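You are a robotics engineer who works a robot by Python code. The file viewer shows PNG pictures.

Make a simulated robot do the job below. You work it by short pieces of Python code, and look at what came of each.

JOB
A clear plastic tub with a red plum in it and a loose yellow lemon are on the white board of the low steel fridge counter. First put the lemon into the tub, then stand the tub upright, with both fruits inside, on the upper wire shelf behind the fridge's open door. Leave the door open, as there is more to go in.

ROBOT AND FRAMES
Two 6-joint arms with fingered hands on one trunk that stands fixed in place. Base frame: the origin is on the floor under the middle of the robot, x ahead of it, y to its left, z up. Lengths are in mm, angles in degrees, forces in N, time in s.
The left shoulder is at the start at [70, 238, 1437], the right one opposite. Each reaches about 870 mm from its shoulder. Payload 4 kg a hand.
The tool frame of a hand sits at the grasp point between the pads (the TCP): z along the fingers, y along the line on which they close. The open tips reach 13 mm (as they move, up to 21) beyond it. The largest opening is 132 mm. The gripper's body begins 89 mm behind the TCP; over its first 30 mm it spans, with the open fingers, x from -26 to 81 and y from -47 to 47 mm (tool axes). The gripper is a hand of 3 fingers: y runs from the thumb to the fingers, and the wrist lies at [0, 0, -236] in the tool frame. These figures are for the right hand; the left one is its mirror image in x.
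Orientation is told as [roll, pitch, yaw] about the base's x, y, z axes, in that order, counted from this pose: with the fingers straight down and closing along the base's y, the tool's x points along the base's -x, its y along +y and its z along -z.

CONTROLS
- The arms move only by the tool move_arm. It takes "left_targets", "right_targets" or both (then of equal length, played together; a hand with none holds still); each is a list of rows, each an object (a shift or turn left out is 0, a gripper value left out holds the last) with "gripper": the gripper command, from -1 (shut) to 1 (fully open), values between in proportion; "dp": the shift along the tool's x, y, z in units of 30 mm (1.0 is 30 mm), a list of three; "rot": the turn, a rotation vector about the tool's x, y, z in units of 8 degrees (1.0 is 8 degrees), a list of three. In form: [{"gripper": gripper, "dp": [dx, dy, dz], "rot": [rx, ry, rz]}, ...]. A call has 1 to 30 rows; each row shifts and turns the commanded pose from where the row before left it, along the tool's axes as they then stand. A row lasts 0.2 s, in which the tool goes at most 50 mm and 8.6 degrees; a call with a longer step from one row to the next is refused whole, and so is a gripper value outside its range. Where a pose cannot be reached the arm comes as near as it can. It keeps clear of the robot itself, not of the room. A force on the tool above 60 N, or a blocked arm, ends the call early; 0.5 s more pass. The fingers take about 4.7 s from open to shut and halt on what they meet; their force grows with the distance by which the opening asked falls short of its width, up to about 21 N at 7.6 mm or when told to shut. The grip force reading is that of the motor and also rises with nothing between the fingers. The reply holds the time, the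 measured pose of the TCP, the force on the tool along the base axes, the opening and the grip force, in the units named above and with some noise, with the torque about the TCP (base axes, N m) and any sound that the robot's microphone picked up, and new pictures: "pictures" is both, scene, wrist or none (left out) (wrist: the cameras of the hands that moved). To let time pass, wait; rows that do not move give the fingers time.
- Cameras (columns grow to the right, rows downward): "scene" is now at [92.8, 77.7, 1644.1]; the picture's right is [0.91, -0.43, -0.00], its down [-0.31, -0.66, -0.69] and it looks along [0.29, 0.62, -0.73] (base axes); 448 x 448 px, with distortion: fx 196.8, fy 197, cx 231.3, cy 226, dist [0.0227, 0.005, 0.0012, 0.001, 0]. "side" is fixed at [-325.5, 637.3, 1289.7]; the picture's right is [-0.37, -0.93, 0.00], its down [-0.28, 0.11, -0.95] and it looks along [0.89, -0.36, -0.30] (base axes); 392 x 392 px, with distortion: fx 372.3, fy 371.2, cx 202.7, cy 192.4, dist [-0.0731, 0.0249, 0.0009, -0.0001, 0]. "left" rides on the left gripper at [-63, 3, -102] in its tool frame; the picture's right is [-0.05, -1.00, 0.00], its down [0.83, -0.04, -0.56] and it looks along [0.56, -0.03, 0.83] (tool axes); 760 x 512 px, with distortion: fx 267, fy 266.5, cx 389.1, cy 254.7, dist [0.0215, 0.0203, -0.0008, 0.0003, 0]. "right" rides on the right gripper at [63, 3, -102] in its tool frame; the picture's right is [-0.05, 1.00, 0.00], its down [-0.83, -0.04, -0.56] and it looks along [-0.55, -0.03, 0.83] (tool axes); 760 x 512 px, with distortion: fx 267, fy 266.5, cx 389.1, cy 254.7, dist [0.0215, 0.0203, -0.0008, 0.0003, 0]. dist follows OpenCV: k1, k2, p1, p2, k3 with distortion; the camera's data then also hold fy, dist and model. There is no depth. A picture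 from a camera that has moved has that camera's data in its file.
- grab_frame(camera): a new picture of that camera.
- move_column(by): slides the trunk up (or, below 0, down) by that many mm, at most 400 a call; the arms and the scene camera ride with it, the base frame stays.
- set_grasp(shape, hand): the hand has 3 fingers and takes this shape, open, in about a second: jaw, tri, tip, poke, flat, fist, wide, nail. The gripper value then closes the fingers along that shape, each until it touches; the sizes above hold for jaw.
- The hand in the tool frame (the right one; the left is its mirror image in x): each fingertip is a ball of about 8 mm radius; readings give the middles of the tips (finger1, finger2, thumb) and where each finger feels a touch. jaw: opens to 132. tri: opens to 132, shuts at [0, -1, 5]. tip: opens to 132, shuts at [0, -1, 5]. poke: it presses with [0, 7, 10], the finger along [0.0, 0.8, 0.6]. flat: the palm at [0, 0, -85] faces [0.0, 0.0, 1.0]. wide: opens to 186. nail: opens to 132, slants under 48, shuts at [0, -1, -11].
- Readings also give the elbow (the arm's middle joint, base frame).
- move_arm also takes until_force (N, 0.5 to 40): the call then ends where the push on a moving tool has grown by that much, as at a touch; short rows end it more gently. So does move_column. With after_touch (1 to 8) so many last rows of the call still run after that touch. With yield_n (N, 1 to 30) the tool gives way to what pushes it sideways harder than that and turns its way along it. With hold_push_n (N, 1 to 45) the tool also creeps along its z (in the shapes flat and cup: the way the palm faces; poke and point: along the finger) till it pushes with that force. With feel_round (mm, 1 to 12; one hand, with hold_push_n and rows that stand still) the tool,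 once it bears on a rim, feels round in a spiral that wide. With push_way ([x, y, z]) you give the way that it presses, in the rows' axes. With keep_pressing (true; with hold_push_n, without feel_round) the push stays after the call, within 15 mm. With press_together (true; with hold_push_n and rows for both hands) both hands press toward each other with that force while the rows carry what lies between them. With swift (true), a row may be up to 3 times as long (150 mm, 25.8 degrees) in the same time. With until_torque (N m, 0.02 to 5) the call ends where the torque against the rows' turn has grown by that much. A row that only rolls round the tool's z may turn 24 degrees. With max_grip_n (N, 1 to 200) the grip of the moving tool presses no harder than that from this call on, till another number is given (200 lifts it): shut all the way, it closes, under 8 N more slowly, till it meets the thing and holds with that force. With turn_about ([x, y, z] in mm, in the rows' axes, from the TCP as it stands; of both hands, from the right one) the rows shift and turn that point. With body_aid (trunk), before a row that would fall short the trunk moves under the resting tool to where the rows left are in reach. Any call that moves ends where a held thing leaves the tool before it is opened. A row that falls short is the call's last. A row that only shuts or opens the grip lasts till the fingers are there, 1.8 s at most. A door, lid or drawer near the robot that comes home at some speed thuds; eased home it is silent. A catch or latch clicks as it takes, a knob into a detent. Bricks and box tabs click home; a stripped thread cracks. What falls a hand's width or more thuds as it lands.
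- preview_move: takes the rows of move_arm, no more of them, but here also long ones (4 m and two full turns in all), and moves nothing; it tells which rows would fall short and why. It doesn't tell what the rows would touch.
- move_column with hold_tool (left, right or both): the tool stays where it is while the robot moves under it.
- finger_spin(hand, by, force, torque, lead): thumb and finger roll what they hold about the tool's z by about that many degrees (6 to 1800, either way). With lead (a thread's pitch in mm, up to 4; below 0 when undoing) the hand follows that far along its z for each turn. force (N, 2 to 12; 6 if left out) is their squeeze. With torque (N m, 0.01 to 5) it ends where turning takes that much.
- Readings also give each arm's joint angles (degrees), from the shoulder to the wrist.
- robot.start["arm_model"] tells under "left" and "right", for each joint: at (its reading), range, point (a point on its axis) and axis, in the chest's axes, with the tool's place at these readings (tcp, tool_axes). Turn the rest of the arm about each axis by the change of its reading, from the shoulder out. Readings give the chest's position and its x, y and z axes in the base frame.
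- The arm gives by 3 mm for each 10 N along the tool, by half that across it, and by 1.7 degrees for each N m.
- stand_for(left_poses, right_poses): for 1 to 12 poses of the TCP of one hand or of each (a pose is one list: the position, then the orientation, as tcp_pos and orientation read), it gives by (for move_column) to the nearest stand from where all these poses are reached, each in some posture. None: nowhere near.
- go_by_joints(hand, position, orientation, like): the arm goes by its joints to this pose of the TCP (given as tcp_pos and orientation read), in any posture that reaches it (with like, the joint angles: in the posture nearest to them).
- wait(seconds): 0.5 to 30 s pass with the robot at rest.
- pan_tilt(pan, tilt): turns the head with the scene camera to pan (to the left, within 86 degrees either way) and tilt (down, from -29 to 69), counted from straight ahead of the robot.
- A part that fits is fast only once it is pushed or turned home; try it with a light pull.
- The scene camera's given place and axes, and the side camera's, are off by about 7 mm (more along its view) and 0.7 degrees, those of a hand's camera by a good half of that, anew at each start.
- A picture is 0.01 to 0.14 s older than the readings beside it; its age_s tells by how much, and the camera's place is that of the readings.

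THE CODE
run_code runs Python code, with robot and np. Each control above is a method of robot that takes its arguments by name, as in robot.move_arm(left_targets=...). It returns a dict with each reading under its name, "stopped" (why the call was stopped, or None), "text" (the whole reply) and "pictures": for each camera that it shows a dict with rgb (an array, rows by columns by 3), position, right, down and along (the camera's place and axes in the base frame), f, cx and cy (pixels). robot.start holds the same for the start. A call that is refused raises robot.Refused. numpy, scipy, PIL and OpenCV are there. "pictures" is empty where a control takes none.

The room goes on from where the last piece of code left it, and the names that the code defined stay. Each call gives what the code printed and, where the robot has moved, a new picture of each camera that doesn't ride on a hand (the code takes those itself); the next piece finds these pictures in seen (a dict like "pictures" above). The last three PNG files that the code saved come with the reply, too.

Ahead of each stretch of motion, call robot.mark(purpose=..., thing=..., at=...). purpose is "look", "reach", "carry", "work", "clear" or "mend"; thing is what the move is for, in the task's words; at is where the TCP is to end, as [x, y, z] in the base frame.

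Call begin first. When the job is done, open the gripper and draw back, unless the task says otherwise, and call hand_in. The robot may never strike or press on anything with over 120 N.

Request:
begin()

```text
The code runs in /workdir/runs/start0.
time_s: 0.0
left_tcp_pos: [657.7, 238.4, 1158.5]
left_orientation: [0.0, 0.1, 0.0]
left_contact_force: [0.8, 0.5, 0.0]
left_torque: [-0.01, 0.03, -0.01]
left_grip_width: 131.8
left_finger_force: 0.0
left_shape: jaw
left_fingertips: [[-11.7, 74.3, 4.8], [12.0, 73.7, 5.1], [-0.5, -74.5, 3.8]]
left_joint angles: [56.9, 0.0, 0.0, 59.0, 0.0, -115.7, 90.1]
left_elbow: [354.6, 237.0, 1290.4]
right_tcp_pos: [657.5, -237.4, 1159.2]
right_orientation: [0.0, 0.1, -0.1]
right_contact_force: [0.0, 0.4, 0.1]
right_torque: [-0.01, -0.02, -0.02]
right_grip_width: 131.7
right_finger_force: 0.1
right_shape: jaw
right_fingertips: [[11.5, 74.0, 4.1], [-12.5, 74.0, 5.2], [-0.3, -75.0, 3.9]]
right_joint angles: [56.9, 0.0, 0.0, 59.1, 0.0, -115.9, -90.0]
right_elbow: [354.3, -240.6, 1288.2]
trunk travel left (down, up): [-883.0, 57.0]
chest position: [6.4, -1.6, 1437.0]
chest axes: [[1.0, 0.0, -0.0039], [0.0, 1.0, 0.0], [0.0039, 0.0, 1.0]]
head pan, tilt: [64.8, 46.4]
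at 0 s; pictures: scene, side
```

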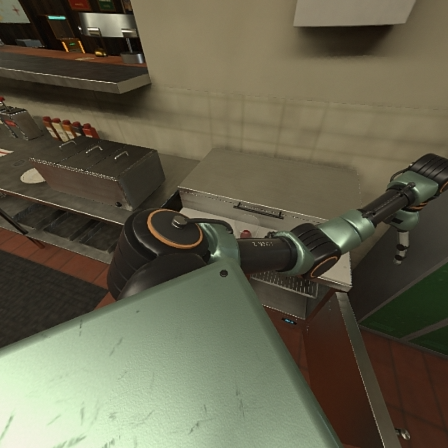

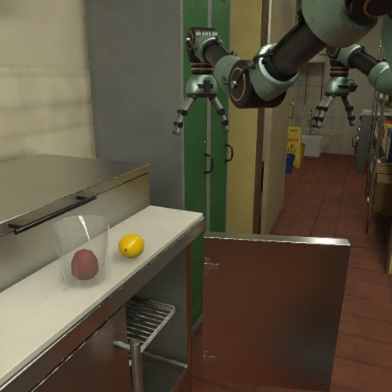

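```python
from PIL import Image
import cv2, json
print(robot.start.keys())
print(robot.start['arm_model'])
P={}
for c in ['scene','side','left','right']:
    r=robot.grab_frame(camera=c)
    P[c]=r['pictures'][c]
    print(c,{k:v for k,v in P[c].items() if k!='rgb'})
def save(p,name,s=2,crop=None):
    im=Image.fromarray(np.asarray(p['rgb']).astype(np.uint8))
    if crop: im=im.crop(crop)
    im=im.resize((int(im.width*s),int(im.height*s)),Image.LANCZOS)
    im.save(name)
save(P['scene'],'scene.png',2.5);save(P['side'],'side.png',3);save(P['left'],'left.png',1.8)
```

```text
dict_keys(['stopped', 'text', 'time_s', 'left_tcp_pos', 'left_orientation', 'left_contact_force', 'left_torque', 'left_grip_width', 'left_finger_force', 'left_shape', 'left_fingertips', 'left_joint angles', 'left_elbow', 'right_tcp_pos', 'right_orientation', 'right_contact_force', 'right_torque', 'right_grip_width', 'right_finger_force', 'right_shape', 'right_fingertips', 'right_joint angles', 'right_elbow', 'trunk travel left (down, up)', 'chest position', 'chest axes', 'head pan, tilt', 'pictures', 'arm_model'])
{'left': {'at': [56.88, 0.02, 0.0, 59.03, 0.04, -115.73, 90.09], 'range': [[-66.0, 170.0], [-23.0, 147.0], [0.0, 0.0], [2.0, 144.0], [-164.0, 164.0], [-115.0, 115.0], [-172.0, 172.0]], 'point': [[64.5, 167.8, 0.7], [64.5, 237.6, 0.7], [145.2, 237.7, -51.5], [349.8, 237.7, -148.3], [453.6, 237.8, -130.7], [646.2, 237.8, -36.2], [646.6, 237.8, -91.2]], 'axis': [[0.0, -1.0, 0.0], [0.5432, 0.0, 0.8396], [0.0, 0.0, 0.0], [0.0003, -1.0, -0.0002], [-0.8978, -0.0002, -0.4404], [0.0, -1.0, 0.0004], [-0.0069, 0.0004, 1.0]], 'slides': [False, False, False, False, False, False, False], 'tcp': [647.9, 237.7, -272.6], 'tool_axes': [[-1.0, -0.0015, -0.0069], [-0.0015, 1.0, -0.0005], [0.0069, -0.0004, -1.0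]]}, 'right': {'at': [56.95, 0.0, 0.0, 59.08, 0.0, -115.87, -90.0], 'range': [[-66.0, 170.0], [-23.0, 147.0], [0.0, 0.0], [2.0, 144.0], [-164.0, 164.0], [-115.0, 115.0], [-172.0, 172.0]], 'point': [[64.5, -167.9, 0.7], [64.5, -237.7, 0.7], [145.3, -237.7, -51.4], [350.0, -237.7, -148.0], [453.8, -237.7, -130.2], [646.2, -237.7, -35.3], [646.5, -237.7, -90.3]], 'axis': [[0.0, -1.0, 0.0], [-0.5422, 0.0, -0.8403], [0.0, 0.0, 0.0], [0.0, -1.0, 0.0], [0.8969, 0.0, 0.4423], [-0.0001, -1.0, 0.0001], [0.0066, -0.0001, -1.0]], 'slides': [False, False, False, False, False, False, False], 'tcp': [647.7, -237.8, -271.6], 'tool_axes': [[-1.0, 0.0001, -0.0066], [0.0001, 1.0, -0.0001], [0.0066, -0.0001, -1.0]]}}
scene {'position': array([  92.8,   77.7, 1644.1]), 'right': array([ 0.905 , -0.4253, -0.0035]), 'down': array([-0.3107, -0.6555, -0.6884]), 'along': array([ 0.2905,  0.6241, -0.7253]), 'f': 196.8, 'cx': 231.3, 'cy': 226.0, 'fy': 197.0, 'dist': array([0.0227, 0.005 , 0.0012, 0.001 , 0.    ]), 'model': 'radial', 'age_s': 0.048}
side {'position': array([-325.5,  637.3, 1289.7]), 'right': array([-0.3741, -0.9274,  0.    ]), 'down': array([-0.2753,  0.1111, -0.9549]), 'along': array([ 0.8856, -0.3572, -0.2969]), 'f': 372.3, 'cx': 202.7, 'cy': 192.4, 'fy': 371.2, 'dist': array([-0.0731,  0.0249,  0.0009, -0.0001,  0.    ]), 'model': 'radial', 'age_s': 0.032}
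left {'position': array([ 719.8,  241.6, 1260.7]), 'right': array([ 5.430e-02, -9.986e-01,  4.000e-04]), 'down': array([-0.8297, -0.0448,  0.5565]), 'along': array([-0.5557, -0.0305, -0.8308]), 'f': 267.0, 'cx': 389.1, 'cy': 254.7, 'fy': 266.5, 'dist': array([ 0.0215,  0.0203, -0.0008,  0.0003,  0.    ]), 'model': 'radial', 'age_s': 0.043}
right {'position': array([ 594.8, -234.5, 1260.8]), 'right': array([5.230e-02, 9.986e-01, 1.000e-04]), 'down': array([ 0.8312, -0.0436,  0.5542]), 'along': array([ 0.5534, -0.0289, -0.8324]), 'f': 267.0, 'cx': 389.1, 'cy': 254.7, 'fy': 266.5, 'dist': array([ 0.0215,  0.0203, -0.0008,  0.0003,  0.    ]), 'model': 'radial', 'age_s': 0.029}
at 0 s; pictures: scene.png, side.png, left.png
```

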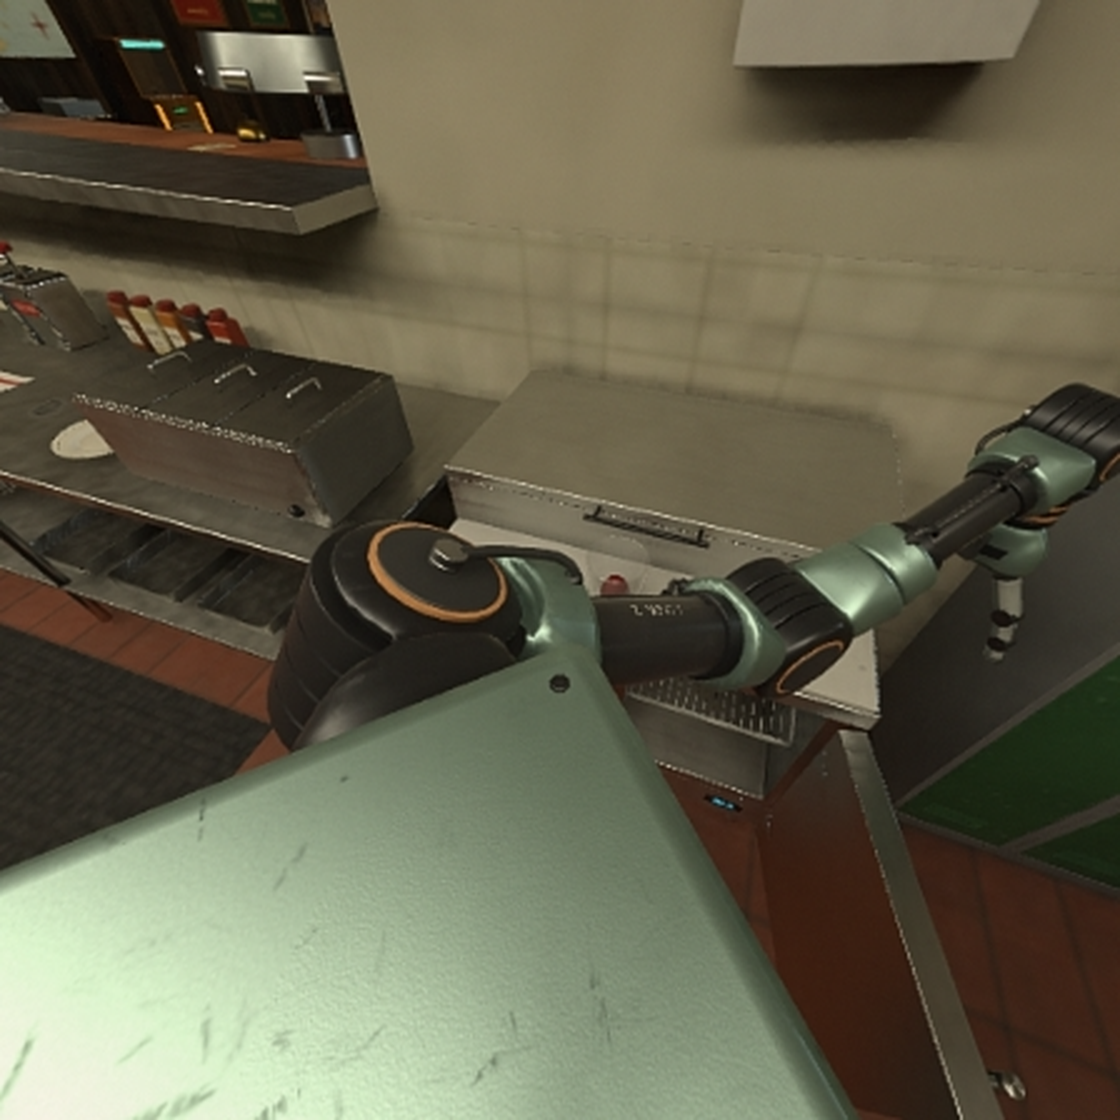

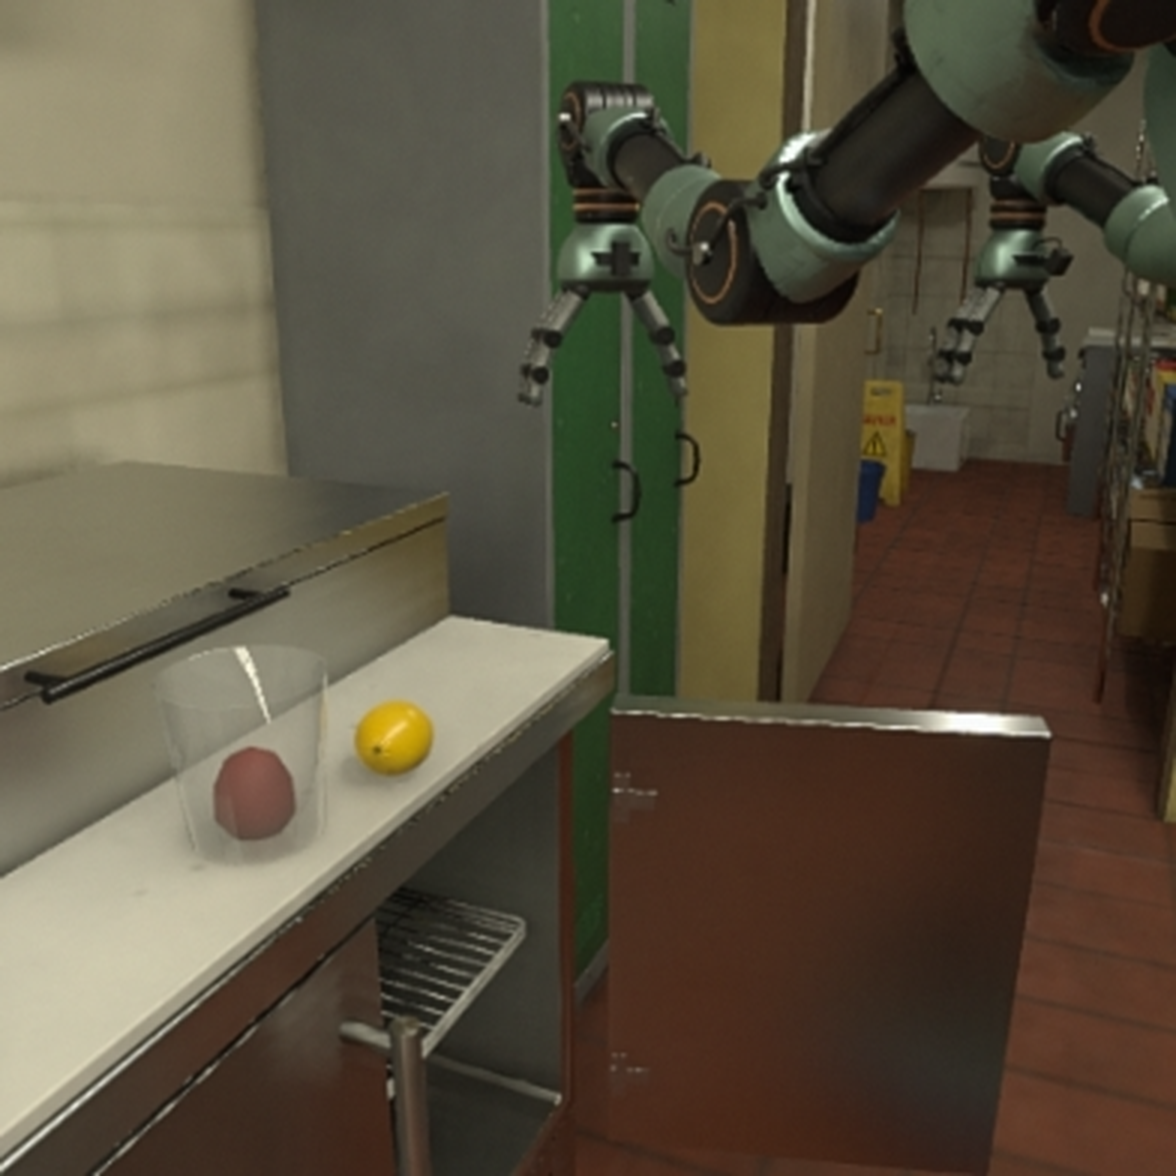

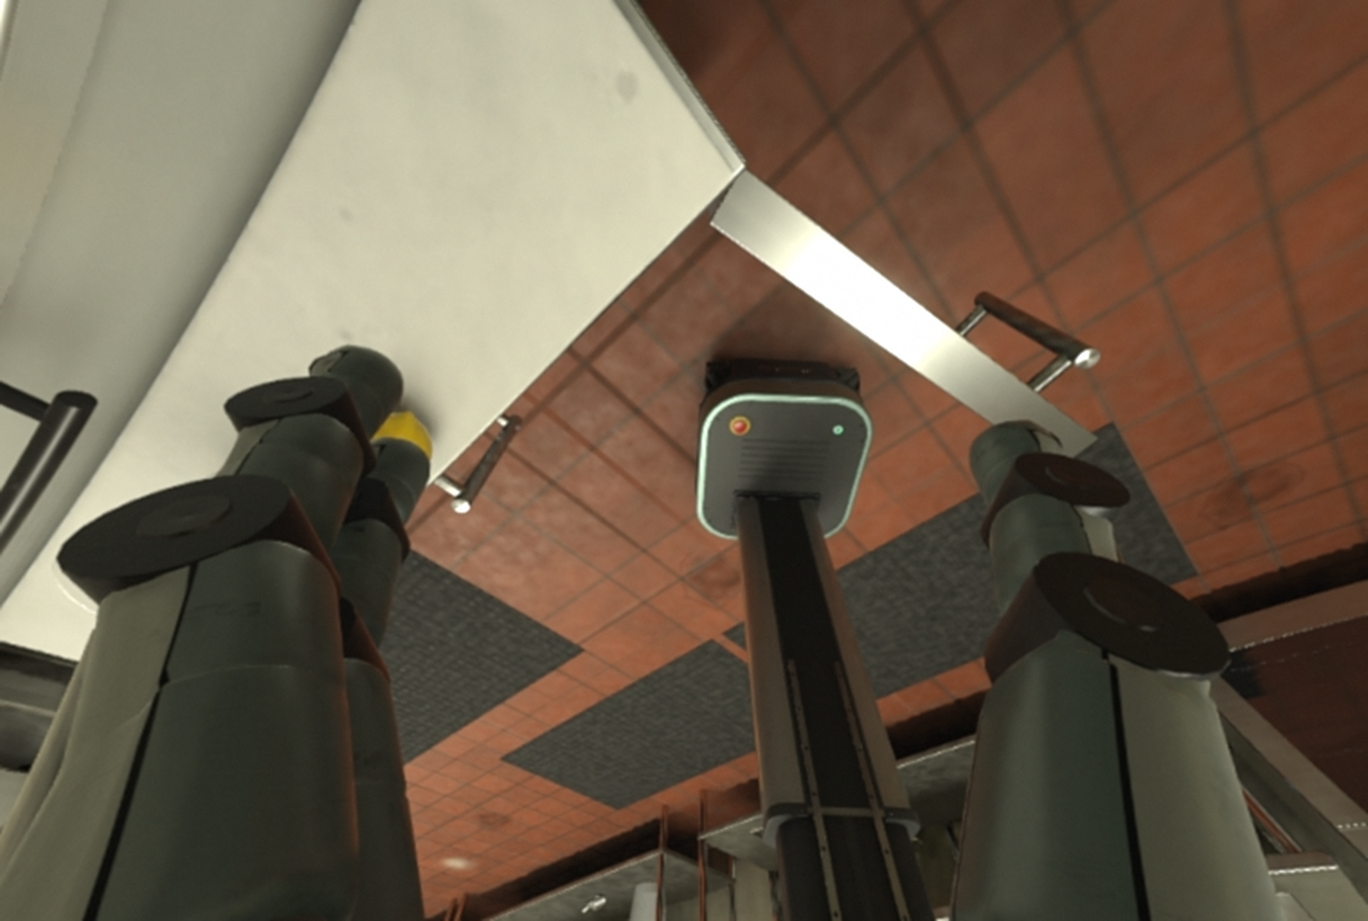

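```python
save(P['right'],'right.png',1.8)
save(P['scene'],'scene_c.png',5,(170,130,420,360))
save(P['side'],'side_c.png',6,(20,190,220,392))
```

```text
at 0 s; pictures: right.png, scene_c.png, side_c.png
```

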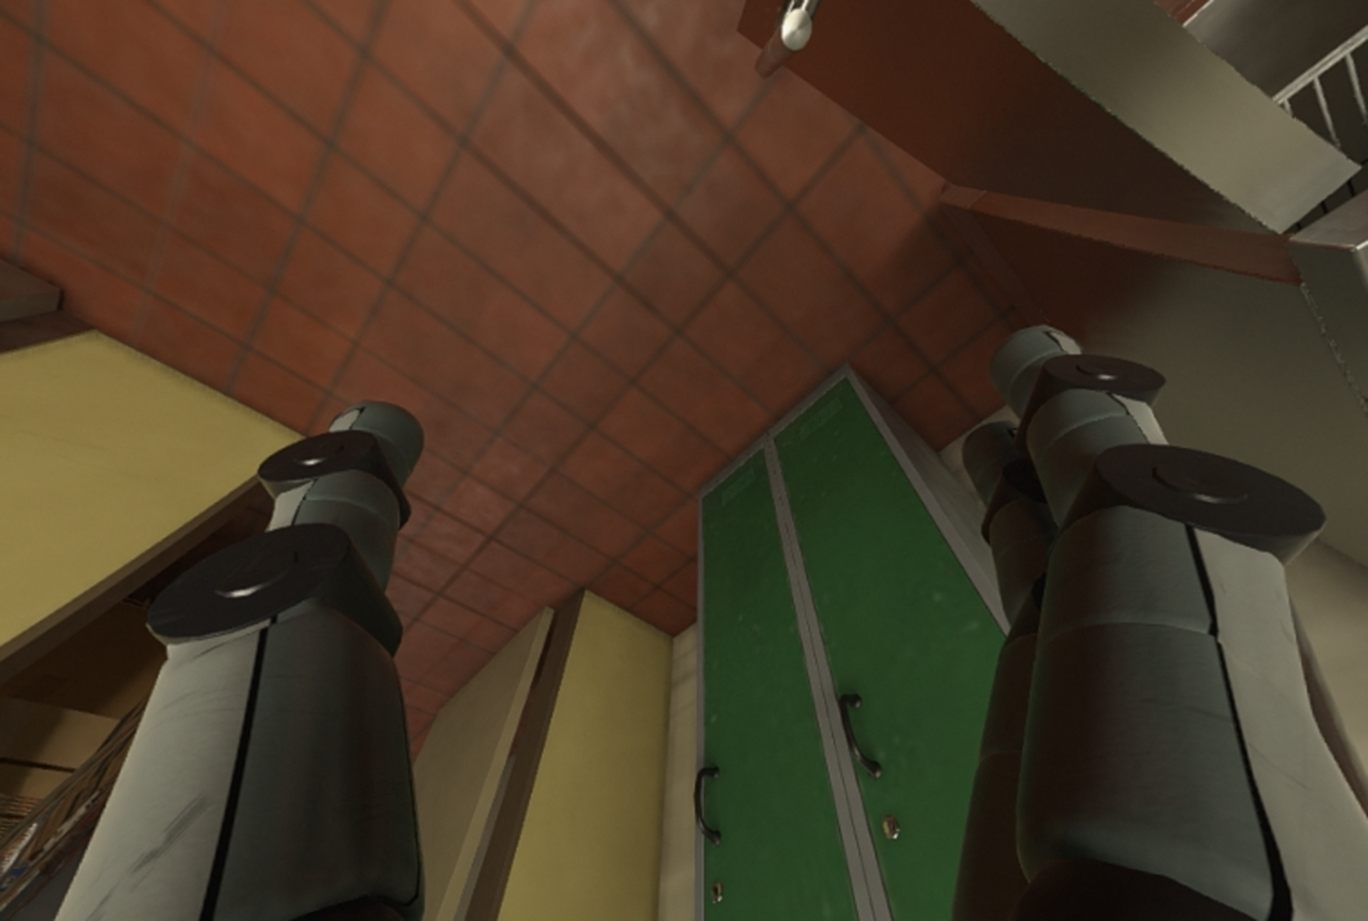

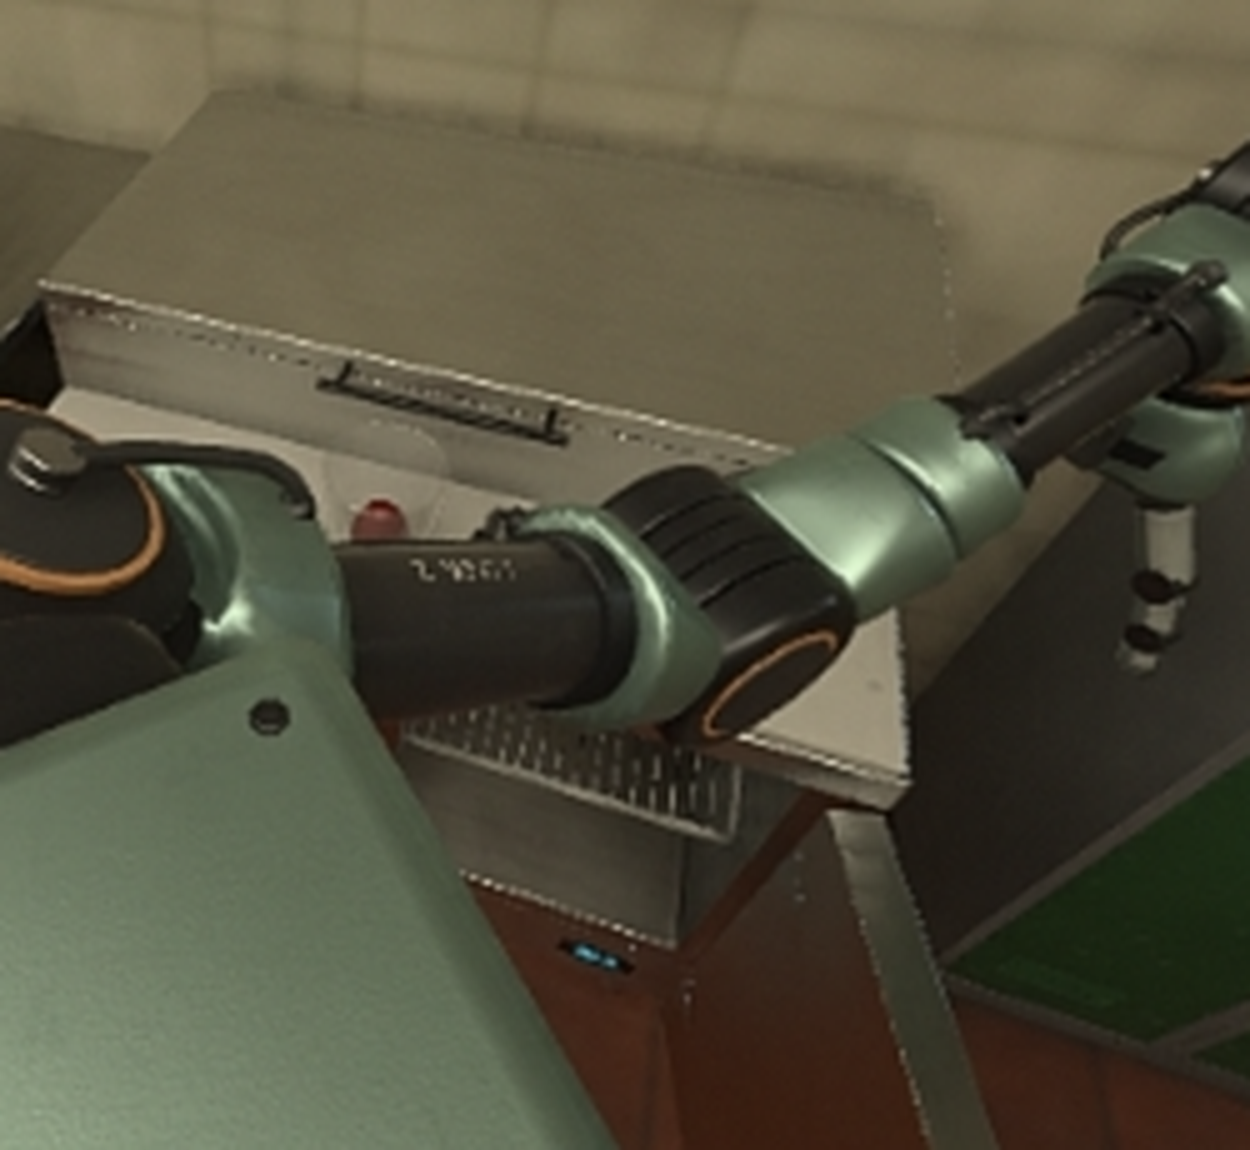

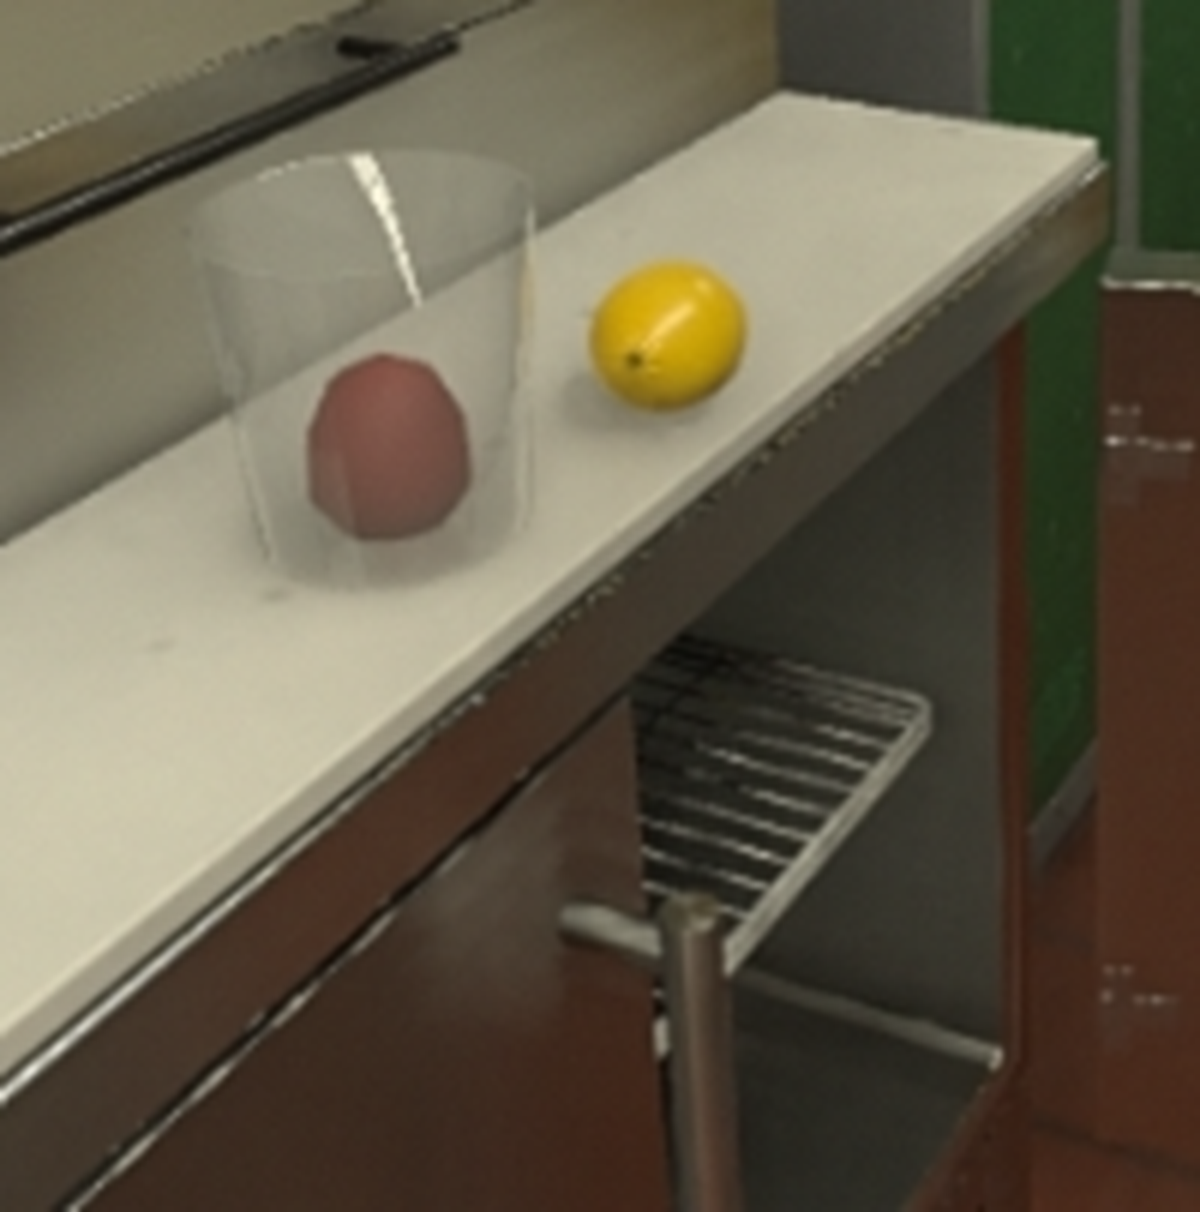

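```python
def ray(p,u,v):
    K=np.array([[p['f'],0,p['cx']],[0,p.get('fy',p['f']),p['cy']],[0,0,1]])
    xy=cv2.undistortPointsIter(np.array([[[u,v]]],float),K,np.array(p['dist'],float),None,None,(cv2.TERM_CRITERIA_COUNT|cv2.TERM_CRITERIA_EPS,100,1e-9))[0,0]
    d=xy[0]*np.array(p['right'])+xy[1]*np.array(p['down'])+np.array(p['along'])
    return np.array(p['position'],float),d/np.linalg.norm(d)
def proj(p,X):
    X=np.atleast_2d(np.array(X,float))-np.array(p['position'])
    c=np.stack([X@p['right'],X@p['down'],X@p['along']],1)
    K=np.array([[p['f'],0,p['cx']],[0,p.get('fy',p['f']),p['cy']],[0,0,1]])
    uv,_=cv2.projectPoints(c,np.zeros(3),np.zeros(3),K,np.array(p['dist'],float))
    return uv[:,0,:]
def tri(*obs):
    A=np.zeros((3,3));b=np.zeros(3);R=[]
    for p,u,v in obs:
        o,d=ray(p,u,v);M=np.eye(3)-np.outer(d,d);A+=M;b+=M@o;R.append((o,M))
    X=np.linalg.solve(A,b)
    return X.round(1),[round(float(np.linalg.norm(M@(X-o))),1) for o,M in R]
def onz(p,u,v,z):
    o,d=ray(p,u,v);return (o+d*(z-o[2])/d[2]).round(1)
sc=lambda x,y:(P['scene'],x/5+170-.5,y/5+130-.5)
sd=lambda x,y:(P['side'],x/6+20-.5,y/6+190-.5)
s3=lambda x,y:(P['side'],x/3-.5,y/3-.5)
lf=lambda x,y:(P['left'],x/1.8-.5,y/1.8-.5)
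rt=lambda x,y:(P['right'],x/1.8-.5,y/1.8-.5)
print('board corner',tri(sd(1096,143),sc(905,773),lf(738,166)))
print('door inner hinge',tri(s3(612,712),sc(830,812),lf(711,223),rt(1361,168)))
print('door outer hinge',tri(s3(618,697),sc(882,815),lf(746,172),rt(1283,232)))
print('door outer end',tri(s3(1043,718),lf(1097,438)))
print('plum',tri(sd(388,447),sc(378,527)))
print('lemon',tri(sd(668,335),lf(398,445)))
print('shelf corner',tri(sd(928,705),sc(730,838)))
print('floor corner',tri(sd(1000,1060),sc(676,945)))
print('lid handle right end',tri(sd(458,45),sc(568,440),lf(76,400)))
print('lid handle left end',tri(s3(46,695),sc(318,385)))
print('left door handle top',tri(sd(692,912),lf(461,506)))
```

```text
board corner (array([704.1, 221.8, 876.7]), [2.7, 4.4, 6.2])
door inner hinge (array([659.6, 236.2, 820.3]), [6.0, 3.4, 6.0, 4.9])
door outer hinge (array([696.6, 213.9, 820.5]), [7.6, 4.8, 8.6, 5.3])
door outer end (array([ 478.4, -177.7,  818.1]), [8.6, 8.6])
plum (array([414.6, 612. , 919.3]), [5.7, 5.7])
lemon (array([483.7, 492.7, 906.5]), [2.4, 2.4])
shelf corner (array([736.2, 316.8, 530.5]), [1.3, 1.3])
floor corner (array([714.4, 286.8, 282.6]), [3.9, 3.9])
lid handle right end (array([ 576.8,  561.2, 1015.1]), [7.5, 4.7, 3.1])
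lid handle left end (array([ 407.1,  730.6, 1013.9]), [2.9, 2.9])
left door handle top (array([306.1, 530.7, 775.6]), [1.1, 1.1])
at 0 s; pictures: none, as the robot has not moved
```

```python
zb=878
print('front edge side',[onz(*sd(*q),zb) for q in [(1096,143),(600,553),(0,1035)]])
print('front edge left',[onz(*lf(*q),zb) for q in [(738,166),(600,312),(435,480)]])
print('back edge side',[onz(*sd(*q),zb) for q in [(783,92),(540,228),(0,547)]])
print('back edge left',[onz(*lf(*q),zb) for q in [(360,0),(250,215),(120,430)]])
print('right edge left',[onz(*lf(*q),zb) for q in [(612,0),(738,166)]])
print('scene back',[onz(*sc(*q),zb) for q in [(68,388),(530,497)]])
print('tub base',[onz(*sd(*q),zb) for q in [(270,560),(330,588),(400,592),(480,570),(525,525)]])
for z in [990,1000,1010]:
    print(z,'tub rim',[onz(*sd(*q),z)[:2] for q in [(188,225),(260,178),(360,153),(470,155),(533,195),(450,255),(330,275),(230,265)]])
    print(z,'tub rim scene',[onz(*sc(*q),z)[:2] for q in [(355,424),(400,425),(440,445),(447,470),(325,450)]])
g=np.mean([robot.grab_frame(camera='scene')['pictures']['scene']['rgb'].astype(float) for i in range(8)],0)
g2=np.mean([robot.grab_frame(camera='side')['pictures']['side']['rgb'].astype(float) for i in range(8)],0)
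def enh(a,crop,s,name,lo=None,hi=None):
    a=np.asarray(a,float)[crop[1]:crop[3],crop[0]:crop[2]]
    lo=np.percentile(a,2) if lo is None else lo;hi=np.percentile(a,99) if hi is None else hi
    a=np.clip((a-lo)/(hi-lo),0,1)*255
    Image.fromarray(a.astype(np.uint8)).resize((int(a.shape[1]*s),int(a.shape[0]*s)),Image.BICUBIC).save(name)
enh(g,(220,200,280,250),16,'a.png',60,170);enh(g2,(40,205,160,300),10,'b.png',70,210)
```

```text
front edge side [array([696.4, 226.9, 878. ]), array([378.6, 542.5, 878. ]), array([196.8, 728.2, 878. ])]
front edge left [array([703.3, 215.8, 878. ]), array([600.1, 315.3, 878. ]), array([425.3, 486.5, 878. ])]
back edge side [array([837.8, 359.4, 878. ]), array([687.4, 516.9, 878. ]), array([459. , 742.7, 878. ])]
back edge left [array([764.7, 436.5, 878. ]), array([650.1, 550.3, 878. ]), array([466.7, 733.9, 878. ])]
right edge left [array([776.9, 295.7, 878. ]), array([703.3, 215.8, 878. ])]
scene back [array([207.7, 998.2, 878. ]), array([601.5, 618. , 878. ])]
tub base [array([415.5, 652. , 878. ]), array([388.8, 633.5, 878. ]), array([377.6, 611.1, 878. ]), array([382.3, 583.6, 878. ]), array([407.8, 564.4, 878. ])]
990 tub rim [array([460.2, 665.3]), array([498.8, 639.6]), array([512.3, 602.7]), array([494.5, 563.6]), array([444.2, 547.3]), array([399.1, 581.8]), array([396.5, 621.2]), array([417.5, 652.3])]
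990 tub rim scene [array([428.4, 692.2]), array([467.2, 672.3]), array([488.1, 631.7]), array([477.1, 600.2]), array([386.5, 672.4])]
1000 tub rim [array([434. , 664.4]), array([471.3, 639.6]), array([484.3, 603.8]), array([467.1, 566.1]), array([418.5, 550.3]), array([374.9, 583.6]), array([372.4, 621.7]), array([392.7, 651.8])]
1000 tub rim scene [array([423.3, 682.8]), array([461.4, 663.2]), array([482. , 623.2]), array([471.2, 592.3]), array([382. , 663.3])]
1010 tub rim [array([407.8, 663.4]), array([443.8, 639.5]), array([456.4, 605. ]), array([439.8, 568.5]), array([392.8, 553.3]), array([350.7, 585.5]), array([348.3, 622.2]), array([367.9, 651.3])]
1010 tub rim scene [array([418.2, 673.4]), array([455.7, 654.1]), array([476. , 614.7]), array([465.3, 584.3]), array([377.5, 654.2])]
at 0 s; pictures: a.png, b.png
```

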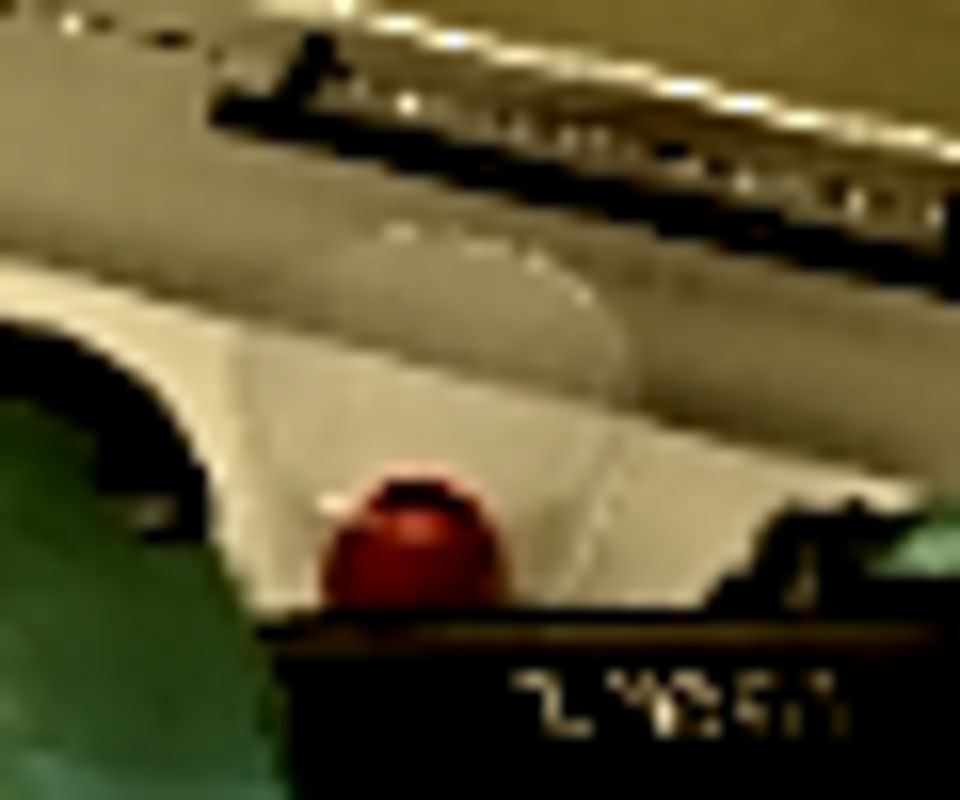

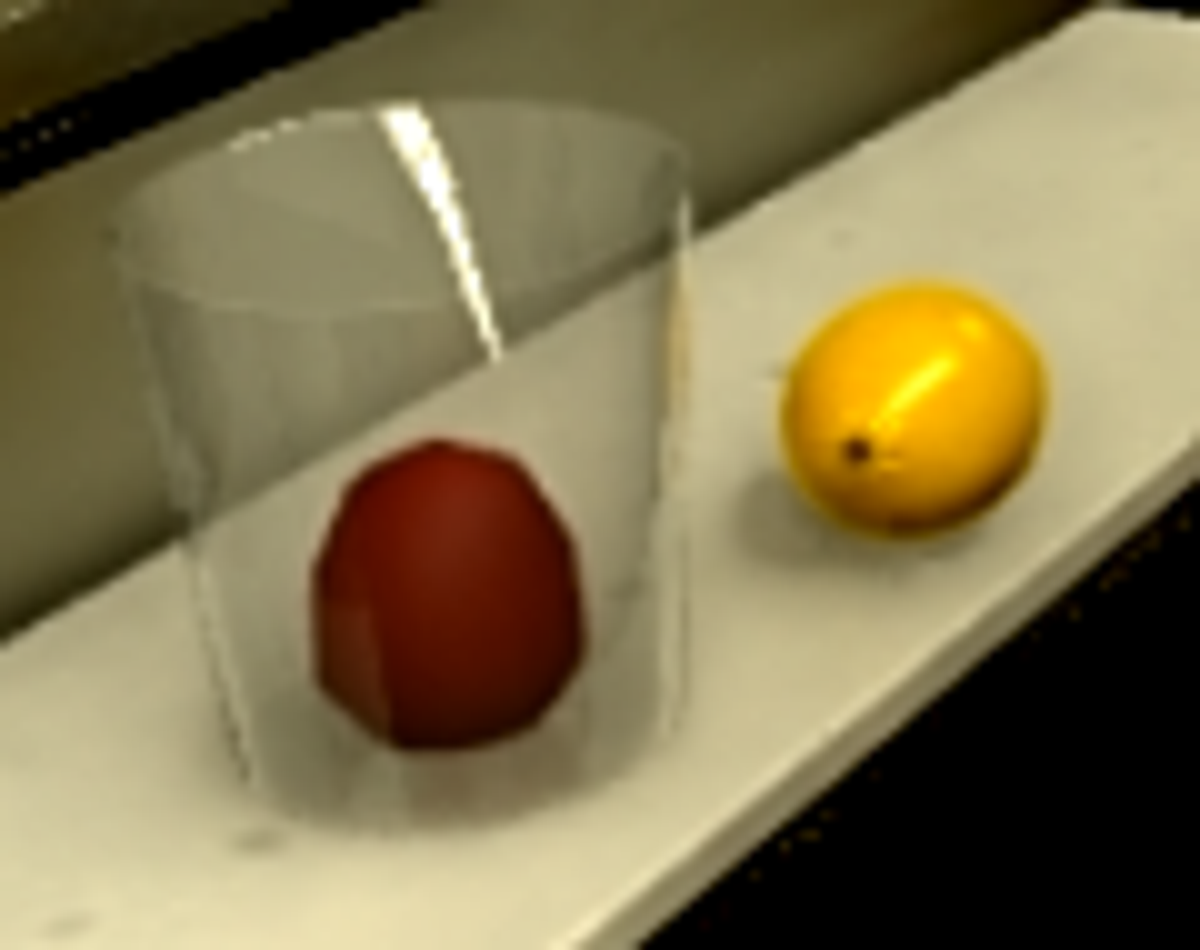

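```python
from scipy.spatial.transform import Rotation as Ro, Slerp
from scipy.optimize import least_squares
R0=np.diag([-1.,1,-1])
def Rof(o): return Ro.from_euler('xyz',o,degrees=True).as_matrix()@R0
def Oof(R): return Ro.from_matrix(R@R0.T).as_euler('xyz',degrees=True)
U=np.array([1,-1,0])/2**.5;N=np.array([1,1,0])/2**.5;Z=np.array([0,0,1.])
def F(u,n,z): return u*U+n*N+z*Z
def toF(p): p=np.array(p,float);return np.array([p@U,p@N,p[...,2]]).T.round(1)
AM=robot.start['arm_model']['left']
def fk(q,chest=(6.4,-1.6,1437.)):
    R=np.eye(3);t=np.zeros(3);pts=[]
    for i in range(7):
        a=np.array(AM['axis'][i]);p=np.array(AM['point'][i]);pts.append(R@p+t)
        if np.linalg.norm(a)<.5: continue
        Ri=Ro.from_rotvec(a/np.linalg.norm(a)*np.radians(q[i]-AM['at'][i])).as_matrix()
        t=R@(p-Ri@p)+t;R=R@Ri
    c=np.array(chest)
    return R@np.array(AM['tcp'])+t+c,R@np.array(AM['tool_axes']).T,np.array(pts)+c
def ik(p,R,q0,cz=1437.):
    idx=[0,1,3,4,5,6]
    def full(x): q=np.zeros(7);q[idx]=x;return q
    def f(x):
        a,B,_=fk(full(x),(6.4,-1.6,cz));return np.r_[a-p,300*Ro.from_matrix(B@R.T).as_rotvec()]
    s=least_squares(f,np.array(q0,float)[idx]);q=full(s.x)
    return q,np.linalg.norm(s.fun),fk(q,(6.4,-1.6,cz))[2]
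print('lemon stem',onz(*sd(634,358),908),'tip',onz(*lf(405,411),908))
q=robot.start['left_joint angles']
for name,p,o,cz in [('pre',[484,493,1010],[0,0,-32],1437),('grasp',[484,493,906],[0,0,-32],1437),('over',[423,610,1050],[0,0,-32],1437),('in',[423,610,980],[0,0,-32],1437),
   ('t1',F(-132,660,1070),[0,-35,10],1437),('pretub',F(-132,630,995),[0,-75,45],1437),('tub',F(-132,735,968),[0,-75,45],1437),('tub',F(-132,735,968),[0,-75,45],1337),
   ('out',F(0,560,1000),[0,-75,30],1437),('out',F(60,550,1000),[0,-75,20],1437),('low',F(60,550,650),[0,-75,20],1087),('low',F(60,550,650),[0,-75,45],1087),('shelf',F(60,850,620),[0,-75,30],1087),('shelf',F(60,850,620),[0,-75,45],1087)]:
    q,e,pts=ik(np.array(p,float),Rof(o),q,cz)
    print(name,q.round(0),round(e,1),'elbow',pts[3].round(0),toF(pts[3]),'wrist',toF(pts[5]))
print('door handle',tri(lf(1087,357),rt(795,30)))
```

```text
lemon stem [467.6 511.5 908. ] tip [518.3 473.6 908. ]
pre [  17.   40.    0.   81.   39. -100.   52.] 0.0 elbow [ 173.  442. 1212.] [-190.1  434.9 1212.4] wrist [  -6.4  690.8 1246.4]
grasp [ 18.  32.   0.  65.  31. -86.  45.] 0.0 elbow [ 183.  407. 1189.] [-158.6  416.8 1188.8] wrist [  -6.4  690.8 1142.4]
over [  7.  63.   0.  77.  62. -91.  46.] 0.0 elbow [ 119.  520. 1295.] [-283.7  452.2 1294.8] wrist [-132.3  730.4 1286.4]
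in [  9.  54.   0.  69.  53. -86.  41.] 0.0 elbow [ 130.  494. 1255.] [-257.3  441.8 1255.2] wrist [-132.3  730.4 1216.4]
t1 [-42.  90.   0. 106.  34. -32. 156.] 99.7 elbow [  93.  556. 1418.] [-327.7  459.2 1417.6] wrist [-123.9  582.1 1208.3]
pretub [-41.  34.   0. 108. -62. -53. 201.] 0.0 elbow [ -80.  414. 1216.] [-349.7  236.3 1216.4] wrist [-132.   401.6 1056.1]
tub [-24.  36.   0.  87. -60. -42. 203.] 0.0 elbow [  -7.  425. 1190.] [-305.9  295.8 1189.5] wrist [-132.   506.6 1029.1]
tub [-37.  58.   0. 108. -38. -58. 202.] 0.0 elbow [  -5.  509. 1185.] [-363.4  356.4 1185. ] wrist [-132.   506.6 1029.1]
out [-38.  12.   0. 113. -76. -34. 185.] 0.0 elbow [ -98.  302. 1172.] [-282.6  143.9 1171.7] wrist [ -59.1  339.4 1061.1]
out [-35.   8.   0. 112. -75. -23. 177.] 0.0 elbow [ -84.  281. 1159.] [-258.4  139.2 1159.4] wrist [ -36.5  343.  1061.1]
low [-35.   8.   0. 112. -75. -23. 177.] 0.0 elbow [-84. 281. 809.] [-258.4  139.2  809.4] wrist [-36.5 343.  711.1]
low [-26. -11.   0. 106. -88. -41. 177.] 0.0 elbow [-37. 173. 791.] [-148.3   96.5  790.9] wrist [ 60.  321.6 711.1]
shelf [ 13.  23.   0.  55. -77. -16. 196.] 0.0 elbow [167. 363. 808.] [-138.9  375.   808.1] wrist [  0.9 629.4 681.1]
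shelf [ 19.  17.   0.  51. -74. -32. 191.] 0.0 elbow [199. 331. 808.] [-93.1 375.  808.3] wrist [ 60.  621.6 681.1]
door handle (array([ 542.5, -163.9,  782.8]), [5.2, 5.2])
at 0 s; pictures: none, as the robot has not moved
```

```python
last=robot.start
def cur(): return np.array(last['left_tcp_pos'],float),Rof(last['left_orientation'])
def rows_of(poses,p0,R_0,grip=None):
    rows=[];p,R=p0,R_0
    for i,(p1,R1) in enumerate(poses):
        r={'dp':[float(v) for v in R.T@(p1-p)/30],'rot':[float(v) for v in np.degrees(Ro.from_matrix(R.T@R1).as_rotvec())/8]}
        if grip is not None: r['gripper']=float(grip[i] if np.ndim(grip) else grip)
        rows.append(r);p,R=p1,R1
    return rows
def path(wps,v=36,w=6.5,blend=3,start=None,nmin=2):
    """wps: list of (pos,R); corners rounded, eased in and out"""
    p0,R_0=start or cur()
    ps=np.array([p0]+[np.array(a,float) for a,_ in wps]);Rs=Ro.from_matrix([R_0]+[b for _,b in wps])
    seg=[max(np.linalg.norm(ps[i+1]-ps[i])/v,np.degrees((Rs[i].inv()*Rs[i+1]).magnitude())/w,1e-3) for i in range(len(ps)-1)]
    s=np.r_[0,np.cumsum(seg)];n=max(nmin,int(np.ceil(s[-1]+1.8)))
    wt=np.ones(n)
    for k,a in enumerate([.38,.75]):
        if k<n: wt[k]=min(wt[k],a);wt[n-1-k]=min(wt[n-1-k],a)
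    t=np.minimum(np.cumsum(wt)/wt.sum()*s[-1],s[-1]);sl=Slerp(s,Rs);out=[]
    for x in t:
        h=min(blend/2,x,s[-1]-x);xs=np.clip(np.linspace(x-h,x+h,15),0,s[-1])
        out.append((np.array([np.interp(xs,s,ps[:,k]).mean() for k in range(3)]),sl(xs).mean().as_matrix()))
    return out
def G(w): return float(np.clip(2*w/132-1,-1,1))
def show(r):
    print({k:r.get(k) for k in ['stopped','time_s','left_tcp_pos','left_orientation','left_contact_force','left_torque','left_grip_width','left_finger_force','left_joint angles','left_elbow','chest position']})
def go(wps,grip=None,pictures='wrist',v=36,w=6.5,blend=3,**kw):
    global last
    rows=rows_of(path(wps,v,w,blend),*cur(),grip)
    last=robot.move_arm(left_targets=rows,pictures=pictures,**kw);show(last);return last
RL=Rof([0,0,-35])
wp=[([486,492,1005],RL)]
print(robot.preview_move(left_targets=rows_of(path(wp),*cur()))['text'])
robot.mark(purpose='reach',thing='lemon',at=[486,492,908])
r=go(wp,grip=G(100))
L1=r['pictures']['left'];save(L1,'left.png',1.8)
```

```text
left hand would fall short: row 2, 3, 4, 5, 6, 7, 8, 9, 10, 11, 12 (row 2: joint 5 at its end (1 is at the shoulder); short by 25.0 mm and 3.0 degrees; another posture of the arm reaches the last pose; with body_aid the robot looks for a place from which the rows are in reach)
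left fingertips at the last pose, as now bent (base frame): [[536.0, 545.0, 1001.0], [516.0, 558.0, 1001.0], [441.0, 429.0, 1002.0]]
{'stopped': None, 'time_s': 1.1, 'left_tcp_pos': [652.6, 246.7, 1152.2], 'left_orientation': [0.0, 0.2, -1.3], 'left_contact_force': [-0.3, -0.2, -0.8], 'left_torque': [-0.03, -0.01, 0.01], 'left_grip_width': 104.0, 'left_finger_force': 0.0, 'left_joint angles': [55.4, 1.1, 0.0, 60.6, 0.7, -116.0, 88.1], 'left_elbow': [351.2, 244.0, 1280.1], 'chest position': [6.5, -1.8, 1437.0]}
at 1 s; pictures: scene, side, left.png
```

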